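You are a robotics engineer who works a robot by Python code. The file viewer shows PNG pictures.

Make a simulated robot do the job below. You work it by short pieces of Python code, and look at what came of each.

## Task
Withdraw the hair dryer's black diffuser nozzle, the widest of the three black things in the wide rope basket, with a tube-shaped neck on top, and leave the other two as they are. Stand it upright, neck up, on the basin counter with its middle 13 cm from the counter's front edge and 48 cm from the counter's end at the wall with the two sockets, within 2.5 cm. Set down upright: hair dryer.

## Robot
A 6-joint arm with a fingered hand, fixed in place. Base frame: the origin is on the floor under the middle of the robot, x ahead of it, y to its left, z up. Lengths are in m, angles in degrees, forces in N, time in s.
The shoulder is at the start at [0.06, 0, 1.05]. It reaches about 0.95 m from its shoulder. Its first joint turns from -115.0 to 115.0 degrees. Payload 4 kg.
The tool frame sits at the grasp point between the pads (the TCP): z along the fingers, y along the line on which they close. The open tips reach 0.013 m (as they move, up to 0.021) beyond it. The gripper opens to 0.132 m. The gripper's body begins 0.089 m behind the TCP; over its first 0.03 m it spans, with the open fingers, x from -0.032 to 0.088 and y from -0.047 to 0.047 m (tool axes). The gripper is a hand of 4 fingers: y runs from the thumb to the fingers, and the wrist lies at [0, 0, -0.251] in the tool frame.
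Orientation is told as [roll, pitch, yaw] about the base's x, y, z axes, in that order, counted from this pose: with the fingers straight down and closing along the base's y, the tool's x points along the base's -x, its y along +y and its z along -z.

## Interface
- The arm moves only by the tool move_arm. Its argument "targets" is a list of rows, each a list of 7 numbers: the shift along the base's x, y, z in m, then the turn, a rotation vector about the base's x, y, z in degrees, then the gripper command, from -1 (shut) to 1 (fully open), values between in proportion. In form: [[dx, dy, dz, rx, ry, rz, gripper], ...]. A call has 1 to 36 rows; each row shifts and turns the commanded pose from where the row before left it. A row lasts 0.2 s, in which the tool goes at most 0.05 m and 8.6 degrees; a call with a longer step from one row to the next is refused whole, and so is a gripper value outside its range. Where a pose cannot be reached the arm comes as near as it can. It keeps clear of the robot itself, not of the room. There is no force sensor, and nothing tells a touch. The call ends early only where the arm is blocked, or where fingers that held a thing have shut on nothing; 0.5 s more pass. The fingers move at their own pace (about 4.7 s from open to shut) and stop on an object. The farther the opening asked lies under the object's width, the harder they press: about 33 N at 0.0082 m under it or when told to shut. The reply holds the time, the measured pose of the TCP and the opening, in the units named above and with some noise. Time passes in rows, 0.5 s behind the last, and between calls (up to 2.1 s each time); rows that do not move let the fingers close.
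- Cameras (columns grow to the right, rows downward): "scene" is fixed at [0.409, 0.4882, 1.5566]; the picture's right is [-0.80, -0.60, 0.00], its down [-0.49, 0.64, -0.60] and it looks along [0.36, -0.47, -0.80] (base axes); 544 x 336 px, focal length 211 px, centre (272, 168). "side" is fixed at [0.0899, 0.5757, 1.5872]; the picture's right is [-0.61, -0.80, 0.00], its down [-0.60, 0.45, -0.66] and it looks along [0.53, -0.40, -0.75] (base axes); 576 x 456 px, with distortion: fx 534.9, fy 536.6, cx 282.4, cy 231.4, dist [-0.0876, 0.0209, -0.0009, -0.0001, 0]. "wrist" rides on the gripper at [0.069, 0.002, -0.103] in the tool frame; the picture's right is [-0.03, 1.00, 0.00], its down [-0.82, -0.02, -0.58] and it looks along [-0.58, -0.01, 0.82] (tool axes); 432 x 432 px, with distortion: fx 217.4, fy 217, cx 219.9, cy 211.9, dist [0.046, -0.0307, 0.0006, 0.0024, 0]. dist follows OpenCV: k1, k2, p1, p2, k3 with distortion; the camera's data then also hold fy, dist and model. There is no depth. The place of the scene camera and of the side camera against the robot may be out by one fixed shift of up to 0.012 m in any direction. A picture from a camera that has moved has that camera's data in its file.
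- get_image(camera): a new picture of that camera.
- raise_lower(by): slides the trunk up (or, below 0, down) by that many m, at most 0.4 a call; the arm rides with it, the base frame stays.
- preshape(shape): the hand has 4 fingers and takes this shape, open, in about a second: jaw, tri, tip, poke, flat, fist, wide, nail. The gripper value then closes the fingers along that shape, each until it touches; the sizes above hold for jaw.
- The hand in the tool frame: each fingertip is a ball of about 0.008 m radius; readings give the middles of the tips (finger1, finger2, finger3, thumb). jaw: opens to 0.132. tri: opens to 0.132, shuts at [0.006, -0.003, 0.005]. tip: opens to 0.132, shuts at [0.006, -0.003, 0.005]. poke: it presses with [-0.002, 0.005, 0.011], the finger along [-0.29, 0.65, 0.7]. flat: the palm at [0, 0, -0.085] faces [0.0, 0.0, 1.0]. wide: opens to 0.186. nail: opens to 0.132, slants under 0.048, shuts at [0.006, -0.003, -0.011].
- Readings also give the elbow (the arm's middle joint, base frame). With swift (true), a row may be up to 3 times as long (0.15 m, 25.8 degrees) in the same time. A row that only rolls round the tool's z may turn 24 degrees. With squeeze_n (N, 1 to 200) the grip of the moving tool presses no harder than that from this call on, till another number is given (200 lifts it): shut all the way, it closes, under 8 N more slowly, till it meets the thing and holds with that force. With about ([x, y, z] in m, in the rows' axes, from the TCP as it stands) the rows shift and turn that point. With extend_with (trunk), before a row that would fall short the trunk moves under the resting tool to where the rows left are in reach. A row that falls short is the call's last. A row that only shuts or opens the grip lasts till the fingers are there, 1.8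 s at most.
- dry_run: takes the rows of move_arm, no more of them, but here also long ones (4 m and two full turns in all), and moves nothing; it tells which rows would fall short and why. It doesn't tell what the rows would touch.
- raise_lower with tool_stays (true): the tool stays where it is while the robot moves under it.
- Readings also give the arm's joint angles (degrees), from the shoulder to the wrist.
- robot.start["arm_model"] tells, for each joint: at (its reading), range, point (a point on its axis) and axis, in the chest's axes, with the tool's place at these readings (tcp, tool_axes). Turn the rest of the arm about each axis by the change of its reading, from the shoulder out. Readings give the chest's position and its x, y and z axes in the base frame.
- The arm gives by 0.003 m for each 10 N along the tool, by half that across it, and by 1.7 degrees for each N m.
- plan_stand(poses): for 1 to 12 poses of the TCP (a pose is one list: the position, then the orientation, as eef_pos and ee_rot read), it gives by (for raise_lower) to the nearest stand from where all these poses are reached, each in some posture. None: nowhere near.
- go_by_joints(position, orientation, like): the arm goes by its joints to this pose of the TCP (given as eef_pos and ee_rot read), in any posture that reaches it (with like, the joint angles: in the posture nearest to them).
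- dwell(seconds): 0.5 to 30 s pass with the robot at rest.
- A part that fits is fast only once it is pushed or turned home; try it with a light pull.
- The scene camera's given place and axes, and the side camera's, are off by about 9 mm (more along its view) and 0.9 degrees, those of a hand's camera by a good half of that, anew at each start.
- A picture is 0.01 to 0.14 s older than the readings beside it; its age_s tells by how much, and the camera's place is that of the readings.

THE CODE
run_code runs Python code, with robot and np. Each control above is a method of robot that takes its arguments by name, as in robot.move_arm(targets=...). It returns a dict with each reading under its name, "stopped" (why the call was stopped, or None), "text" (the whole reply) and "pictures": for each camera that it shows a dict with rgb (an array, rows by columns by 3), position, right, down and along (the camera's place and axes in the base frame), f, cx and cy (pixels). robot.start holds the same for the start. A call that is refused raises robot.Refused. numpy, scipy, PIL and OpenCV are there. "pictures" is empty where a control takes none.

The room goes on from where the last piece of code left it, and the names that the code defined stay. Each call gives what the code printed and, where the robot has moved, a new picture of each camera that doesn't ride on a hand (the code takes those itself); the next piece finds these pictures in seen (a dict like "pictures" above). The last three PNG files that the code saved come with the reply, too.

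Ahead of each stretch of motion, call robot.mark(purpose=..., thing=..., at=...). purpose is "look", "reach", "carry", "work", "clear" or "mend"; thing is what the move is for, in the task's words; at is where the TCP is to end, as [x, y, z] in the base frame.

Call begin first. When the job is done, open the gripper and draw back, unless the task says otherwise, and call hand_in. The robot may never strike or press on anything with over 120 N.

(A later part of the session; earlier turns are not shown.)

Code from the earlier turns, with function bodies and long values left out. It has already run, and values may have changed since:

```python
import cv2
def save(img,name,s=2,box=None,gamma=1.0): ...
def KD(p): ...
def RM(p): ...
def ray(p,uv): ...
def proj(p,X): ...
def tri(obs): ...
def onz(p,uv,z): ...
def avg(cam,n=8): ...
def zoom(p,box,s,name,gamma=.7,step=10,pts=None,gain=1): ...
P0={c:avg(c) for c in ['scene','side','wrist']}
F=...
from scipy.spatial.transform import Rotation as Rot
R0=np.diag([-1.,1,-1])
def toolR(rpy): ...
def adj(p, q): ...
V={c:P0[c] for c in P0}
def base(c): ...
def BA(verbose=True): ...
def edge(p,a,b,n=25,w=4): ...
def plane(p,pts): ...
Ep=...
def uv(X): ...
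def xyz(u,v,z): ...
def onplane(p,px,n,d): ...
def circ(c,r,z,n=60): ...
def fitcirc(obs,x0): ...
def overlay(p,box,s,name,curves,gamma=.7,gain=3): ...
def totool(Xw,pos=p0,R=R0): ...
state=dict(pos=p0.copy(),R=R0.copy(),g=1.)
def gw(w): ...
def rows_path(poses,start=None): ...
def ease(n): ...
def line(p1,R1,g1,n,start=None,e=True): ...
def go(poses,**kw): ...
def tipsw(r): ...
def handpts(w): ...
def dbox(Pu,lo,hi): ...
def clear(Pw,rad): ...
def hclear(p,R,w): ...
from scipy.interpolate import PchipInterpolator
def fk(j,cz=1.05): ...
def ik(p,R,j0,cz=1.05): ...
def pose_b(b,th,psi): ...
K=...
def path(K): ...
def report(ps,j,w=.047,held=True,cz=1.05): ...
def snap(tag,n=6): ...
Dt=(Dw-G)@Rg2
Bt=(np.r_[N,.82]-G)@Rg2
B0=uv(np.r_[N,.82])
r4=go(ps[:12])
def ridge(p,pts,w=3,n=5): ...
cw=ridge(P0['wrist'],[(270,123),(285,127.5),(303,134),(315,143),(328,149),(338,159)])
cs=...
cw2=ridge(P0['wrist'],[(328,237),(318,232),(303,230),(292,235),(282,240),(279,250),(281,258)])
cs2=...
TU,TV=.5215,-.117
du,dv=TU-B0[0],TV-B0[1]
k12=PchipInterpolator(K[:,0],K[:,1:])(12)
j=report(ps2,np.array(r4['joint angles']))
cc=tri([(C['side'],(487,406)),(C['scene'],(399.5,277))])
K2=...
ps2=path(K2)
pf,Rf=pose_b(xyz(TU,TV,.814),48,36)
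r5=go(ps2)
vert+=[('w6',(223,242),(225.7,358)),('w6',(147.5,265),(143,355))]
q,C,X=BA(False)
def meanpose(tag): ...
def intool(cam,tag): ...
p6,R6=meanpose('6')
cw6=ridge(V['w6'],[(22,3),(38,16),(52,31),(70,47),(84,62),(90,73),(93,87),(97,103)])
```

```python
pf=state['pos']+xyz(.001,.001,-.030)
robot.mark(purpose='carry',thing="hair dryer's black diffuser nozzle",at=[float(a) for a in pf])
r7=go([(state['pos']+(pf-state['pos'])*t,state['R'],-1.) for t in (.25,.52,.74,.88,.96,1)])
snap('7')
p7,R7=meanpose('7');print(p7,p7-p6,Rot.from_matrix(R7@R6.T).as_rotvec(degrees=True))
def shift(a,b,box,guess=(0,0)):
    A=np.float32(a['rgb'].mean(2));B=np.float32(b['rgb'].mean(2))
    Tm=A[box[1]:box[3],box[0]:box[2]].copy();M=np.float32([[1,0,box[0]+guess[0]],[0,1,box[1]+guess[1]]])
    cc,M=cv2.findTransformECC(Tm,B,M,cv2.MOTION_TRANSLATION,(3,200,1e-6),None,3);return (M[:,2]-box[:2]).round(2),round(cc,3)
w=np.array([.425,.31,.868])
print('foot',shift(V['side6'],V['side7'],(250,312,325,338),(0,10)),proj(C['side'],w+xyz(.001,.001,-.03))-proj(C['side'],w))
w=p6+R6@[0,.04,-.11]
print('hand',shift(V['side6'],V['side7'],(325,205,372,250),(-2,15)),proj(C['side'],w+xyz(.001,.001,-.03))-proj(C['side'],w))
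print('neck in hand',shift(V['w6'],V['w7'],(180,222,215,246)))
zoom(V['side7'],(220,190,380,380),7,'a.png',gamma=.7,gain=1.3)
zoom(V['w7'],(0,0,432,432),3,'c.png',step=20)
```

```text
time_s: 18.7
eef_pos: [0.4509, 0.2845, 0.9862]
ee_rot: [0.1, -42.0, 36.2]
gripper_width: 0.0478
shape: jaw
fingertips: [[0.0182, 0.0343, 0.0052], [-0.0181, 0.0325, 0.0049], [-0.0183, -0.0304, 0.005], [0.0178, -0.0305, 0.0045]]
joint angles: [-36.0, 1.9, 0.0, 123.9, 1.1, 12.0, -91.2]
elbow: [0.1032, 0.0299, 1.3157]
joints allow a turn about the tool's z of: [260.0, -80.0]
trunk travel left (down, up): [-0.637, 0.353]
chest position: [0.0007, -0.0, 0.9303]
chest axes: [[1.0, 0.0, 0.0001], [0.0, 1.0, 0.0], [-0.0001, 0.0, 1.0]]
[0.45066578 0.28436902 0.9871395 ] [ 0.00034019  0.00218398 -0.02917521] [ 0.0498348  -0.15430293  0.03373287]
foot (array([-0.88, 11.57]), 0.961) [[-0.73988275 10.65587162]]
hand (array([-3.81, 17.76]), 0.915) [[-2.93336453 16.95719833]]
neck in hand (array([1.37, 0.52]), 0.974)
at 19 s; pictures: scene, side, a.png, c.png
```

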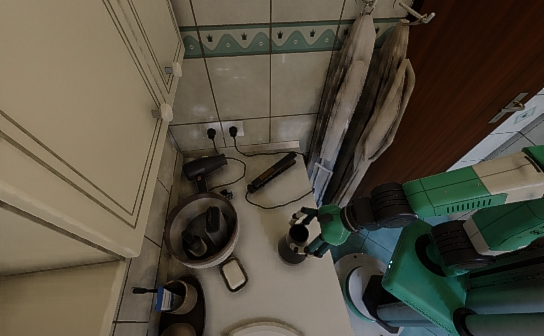

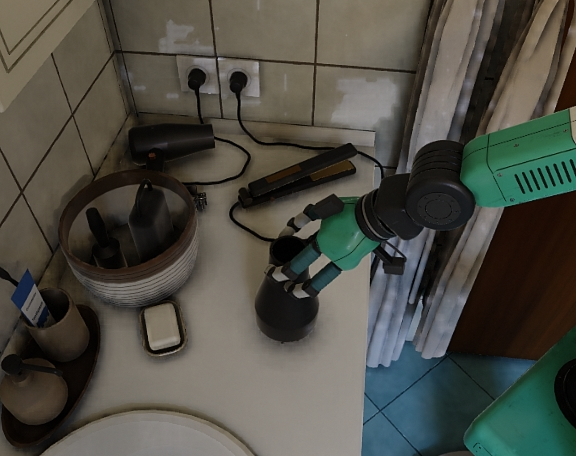

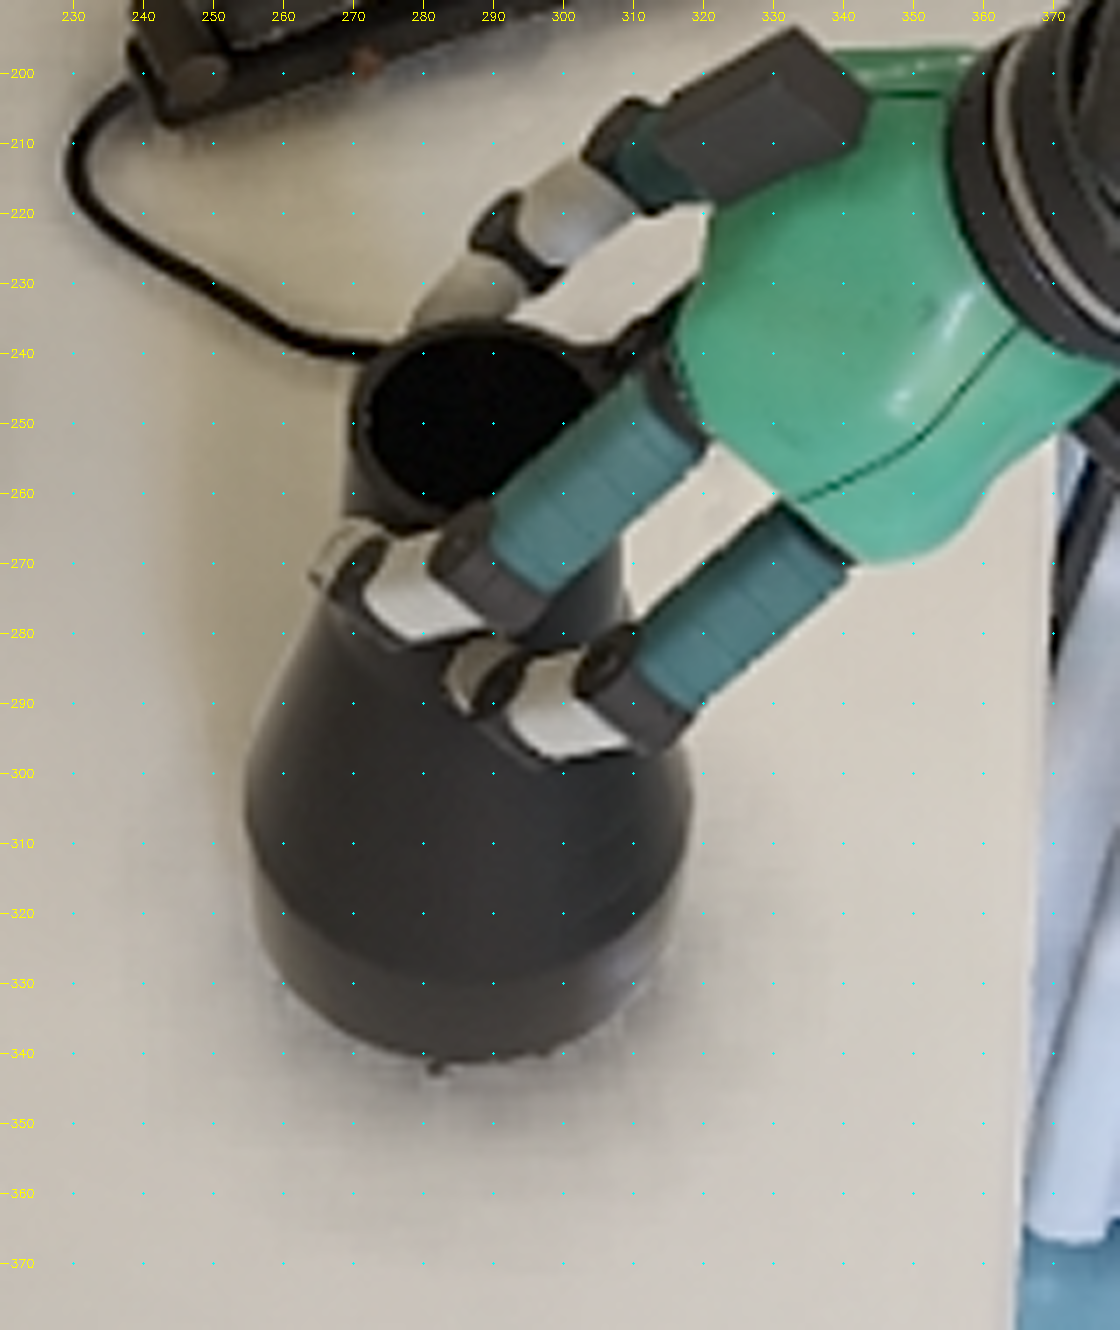

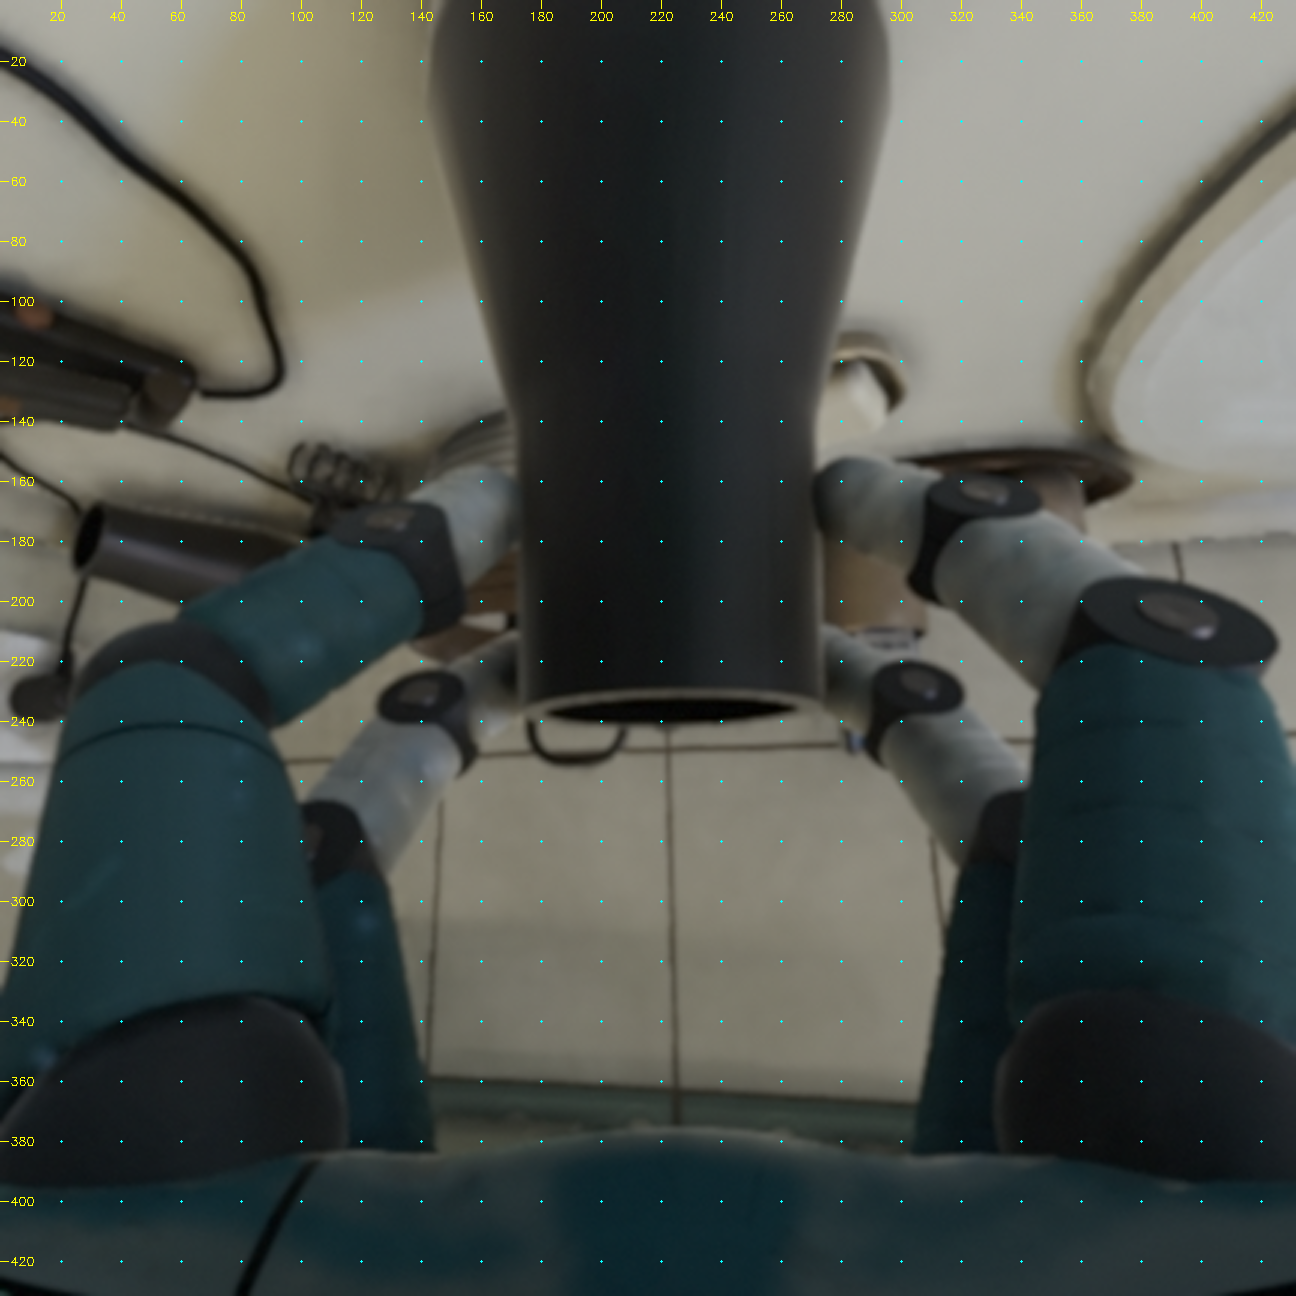

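```python
def prof_edges(p):
    g=p['rgb'].mean(2)
    out=[]
    col=g[222:246,208:218].mean(1)
    from scipy.interpolate import CubicSpline
    s=CubicSpline(np.arange(222,246),col);t=np.arange(225,234,.02);out.append(t[np.argmax(s(t))])
    t=np.arange(237,244,.02);out.append(t[np.argmax(s(t,1))])
    for y,x0,x1 in [(30,136,150),(30,290,303),(80,145,160),(80,280,295)]:
        row=g[y-3:y+4,x0:x1].mean(0);s=CubicSpline(np.arange(x0,x1),row);t=np.arange(x0+1,x1-2,.02);out.append(t[np.argmax(np.abs(s(t,1)))])
    return np.round(out,2)
for k in '4567': print(k,prof_edges(V['w'+k]))
for k in '456': print(k,[shift(V['w'+k],V['w7'],b)[0] for b in [(108,164,158,190),(305,155,350,178),(124,220,160,245),(286,217,324,242)]])
```

```text
4 [230.4  240.82 142.12 297.26 154.82 289.78]
5 [230.1  240.76 142.16 296.82 154.56 285.82]
6 [230.04 240.88 142.46 296.6  153.74 286.06]
7 [230.92 241.   142.02 296.34 153.86 285.68]
4 [array([2.37, 7.12]), array([-10.81,   4.88]), array([0.89, 0.6 ]), array([0.13, 0.09])]
5 [array([2.26, 6.75]), array([-1.69,  1.69]), array([0.14, 0.1 ]), array([0.2 , 0.13])]
6 [array([0.12, 0.87]), array([0.24, 0.05]), array([0.18, 0.07]), array([-0.04,  0.13])]
at 19 s; pictures: none, as the robot has not moved
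```

```python
pe=state['pos']-.07*state['R'][:,2]+[0,0,.07]
robot.mark(purpose='clear',thing="hair dryer's black diffuser nozzle",at=[float(a) for a in pe])
s0=dict(pos=state['pos'],R=state['R'],g=gw(.08))
r8=go([(state['pos'],state['R'],gw(.08))]+line(pe,state['R'],1.,7,start=s0))
snap('8',10)
zoom(V['side8'],(230,210,350,360),8,'a.png',gamma=.7,gain=1.3)
zoom(V['scene8'],(265,210,330,275),14,'b.png',gamma=.7,gain=1.3)
d=np.abs(V['side8']['rgb']-P0['side']['rgb']*V['side8']['rgb'][350:400,200:340].mean()/P0['side']['rgb'][350:400,200:340].mean())
save(np.clip(d*4,0,255),'c.png',2)
```

```text
time_s: 21.5
eef_pos: [0.415, 0.2588, 1.108]
ee_rot: [0.1, -42.2, 36.0]
gripper_width: 0.1319
shape: jaw
fingertips: [[0.0181, 0.0739, 0.0049], [-0.0185, 0.0734, 0.0055], [-0.0178, -0.0746, 0.0062], [0.0178, -0.0737, 0.0062]]
joint angles: [-35.8, -10.1, 0.0, 112.2, 0.7, 35.9, -90.8]
elbow: [0.0351, -0.0179, 1.323]
joints allow a turn about the tool's z of: [260.0, -80.0]
trunk travel left (down, up): [-0.637, 0.353]
chest position: [0.0008, -0.0, 0.9302]
chest axes: [[1.0, 0.0, 0.0], [0.0, 1.0, 0.0], [0.0, 0.0, 1.0]]
at 22 s; pictures: scene, side, a.png, b.png, c.png
```

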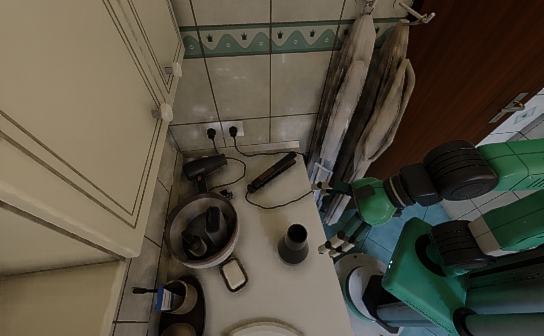

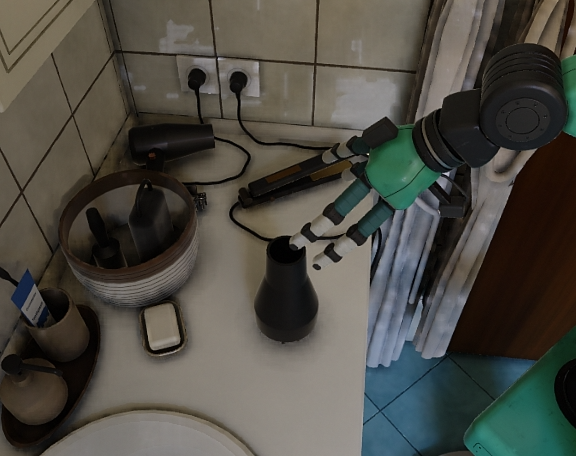

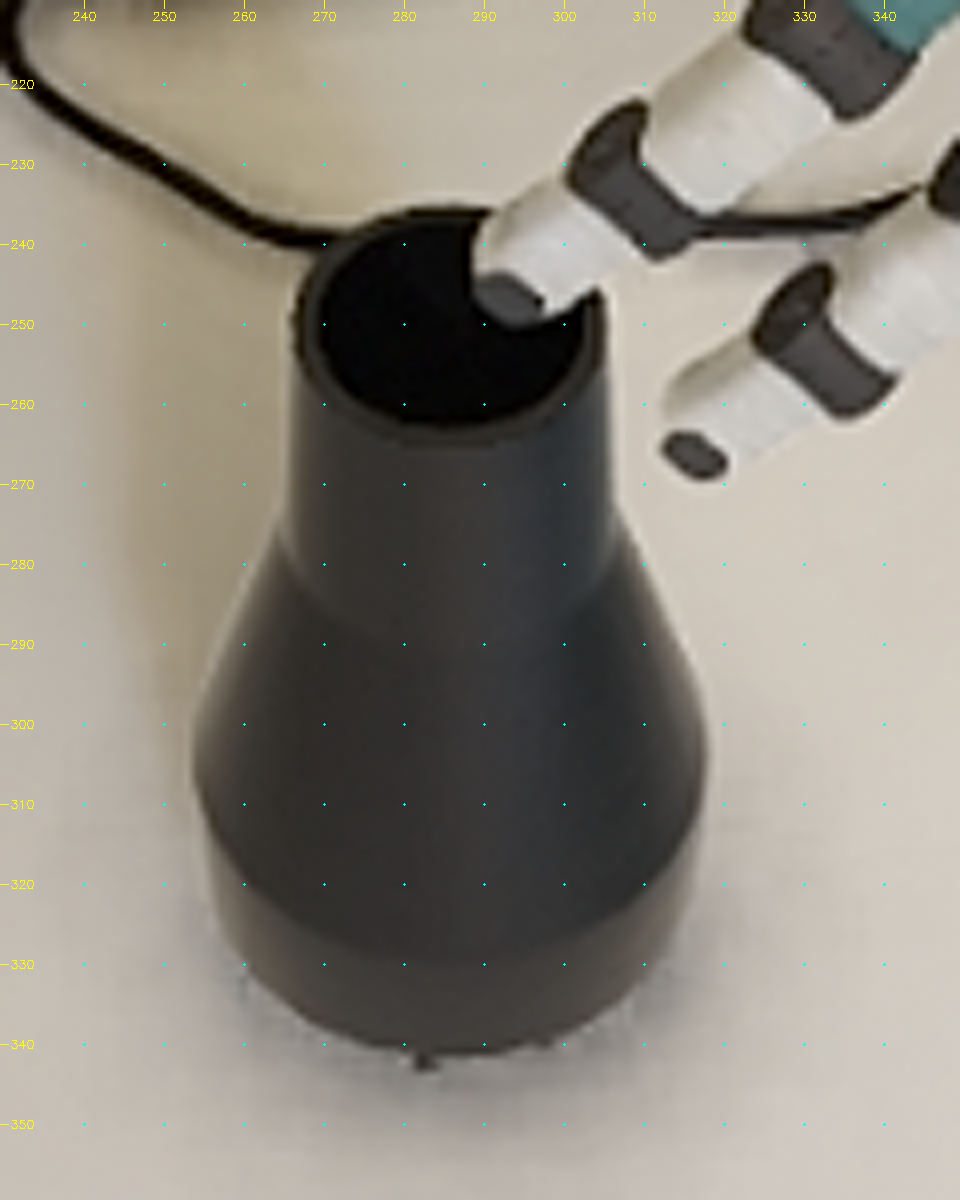

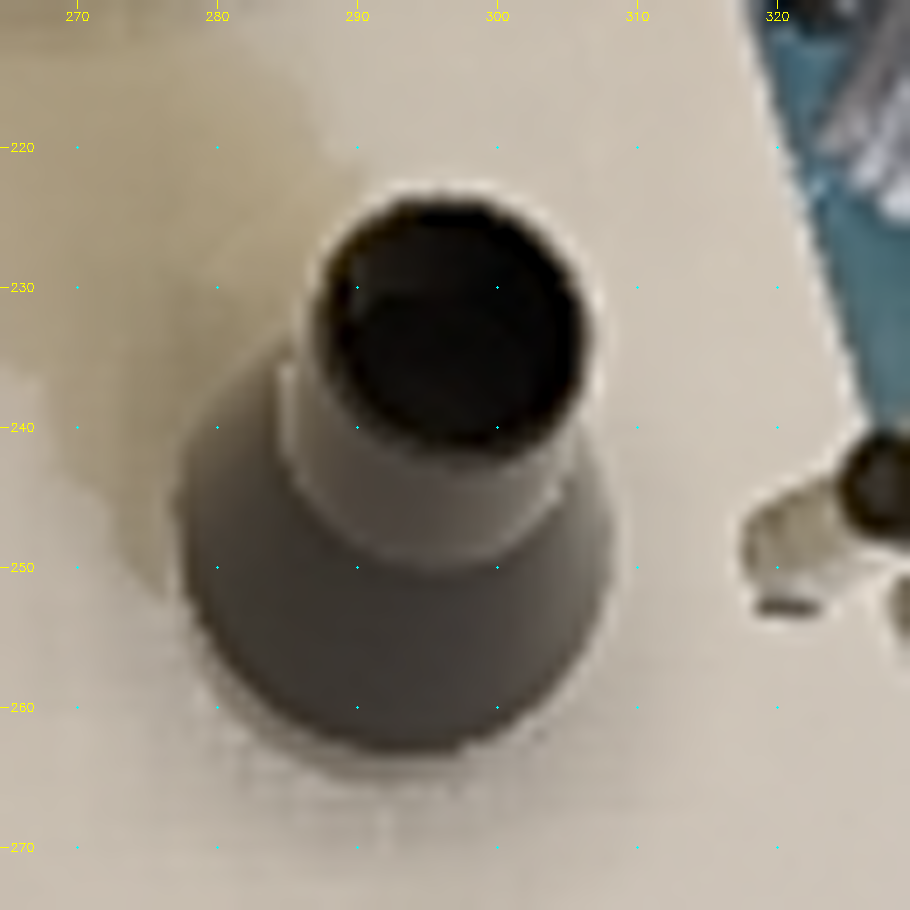

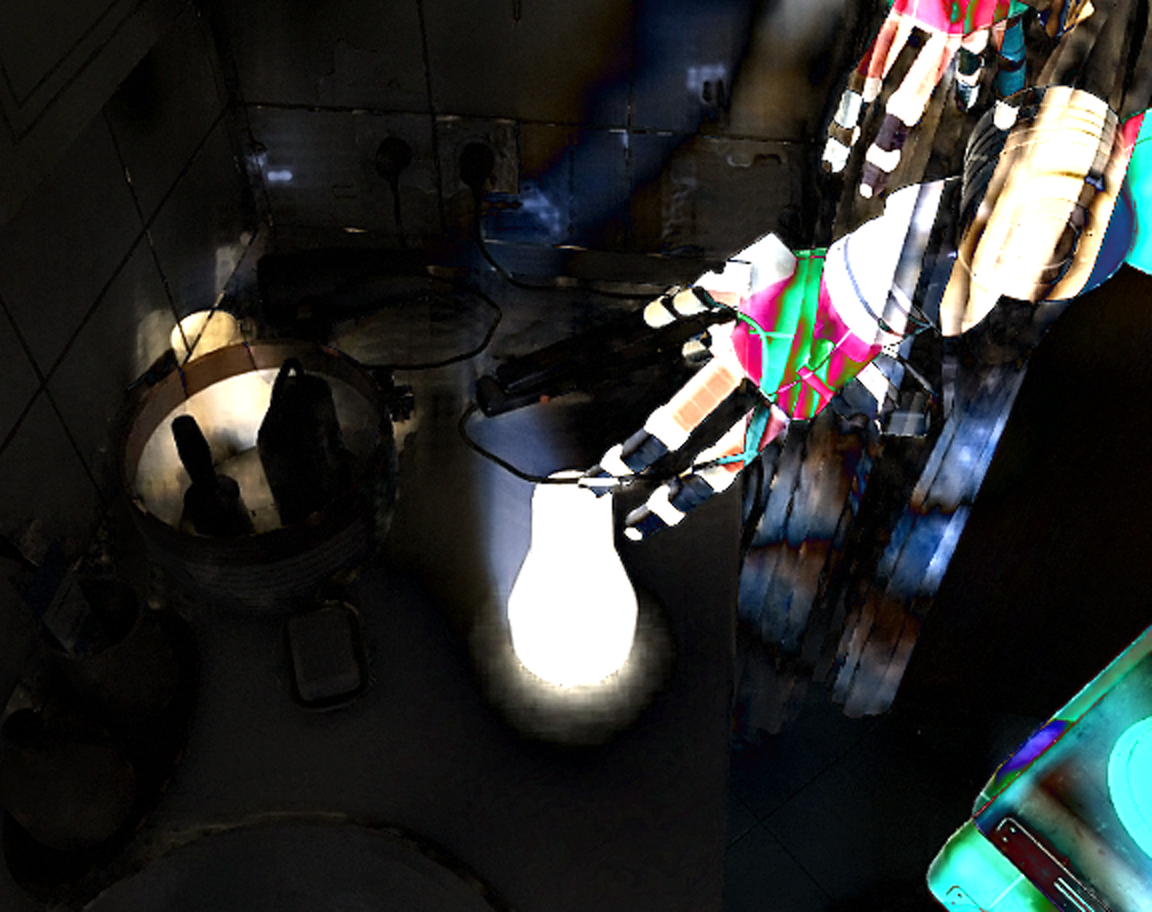

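```python
n,e=tri([(C['side'],(285.7,250.3)),(C['scene'],(296.7,233))]);a=uv(n)
print(n,e,'from front',a[0]-.393,'from end wall',a[1]+.600)
later=avg('side',6);print('still?',shift(V['side8'],later,(250,255,322,345)))
```

```text
[0.45416505 0.28886804 1.0025297 ] [array([-0.3,  0.2]), array([ 0.1, -0.1])] from front 0.13240373361640323 from end wall 0.48311736344188394
still? (array([-0.01, -0.  ]), 1.0)
at 22 s; pictures: none, as the robot has not moved
```

Request:
hand_in()

```text
Handed in.
```

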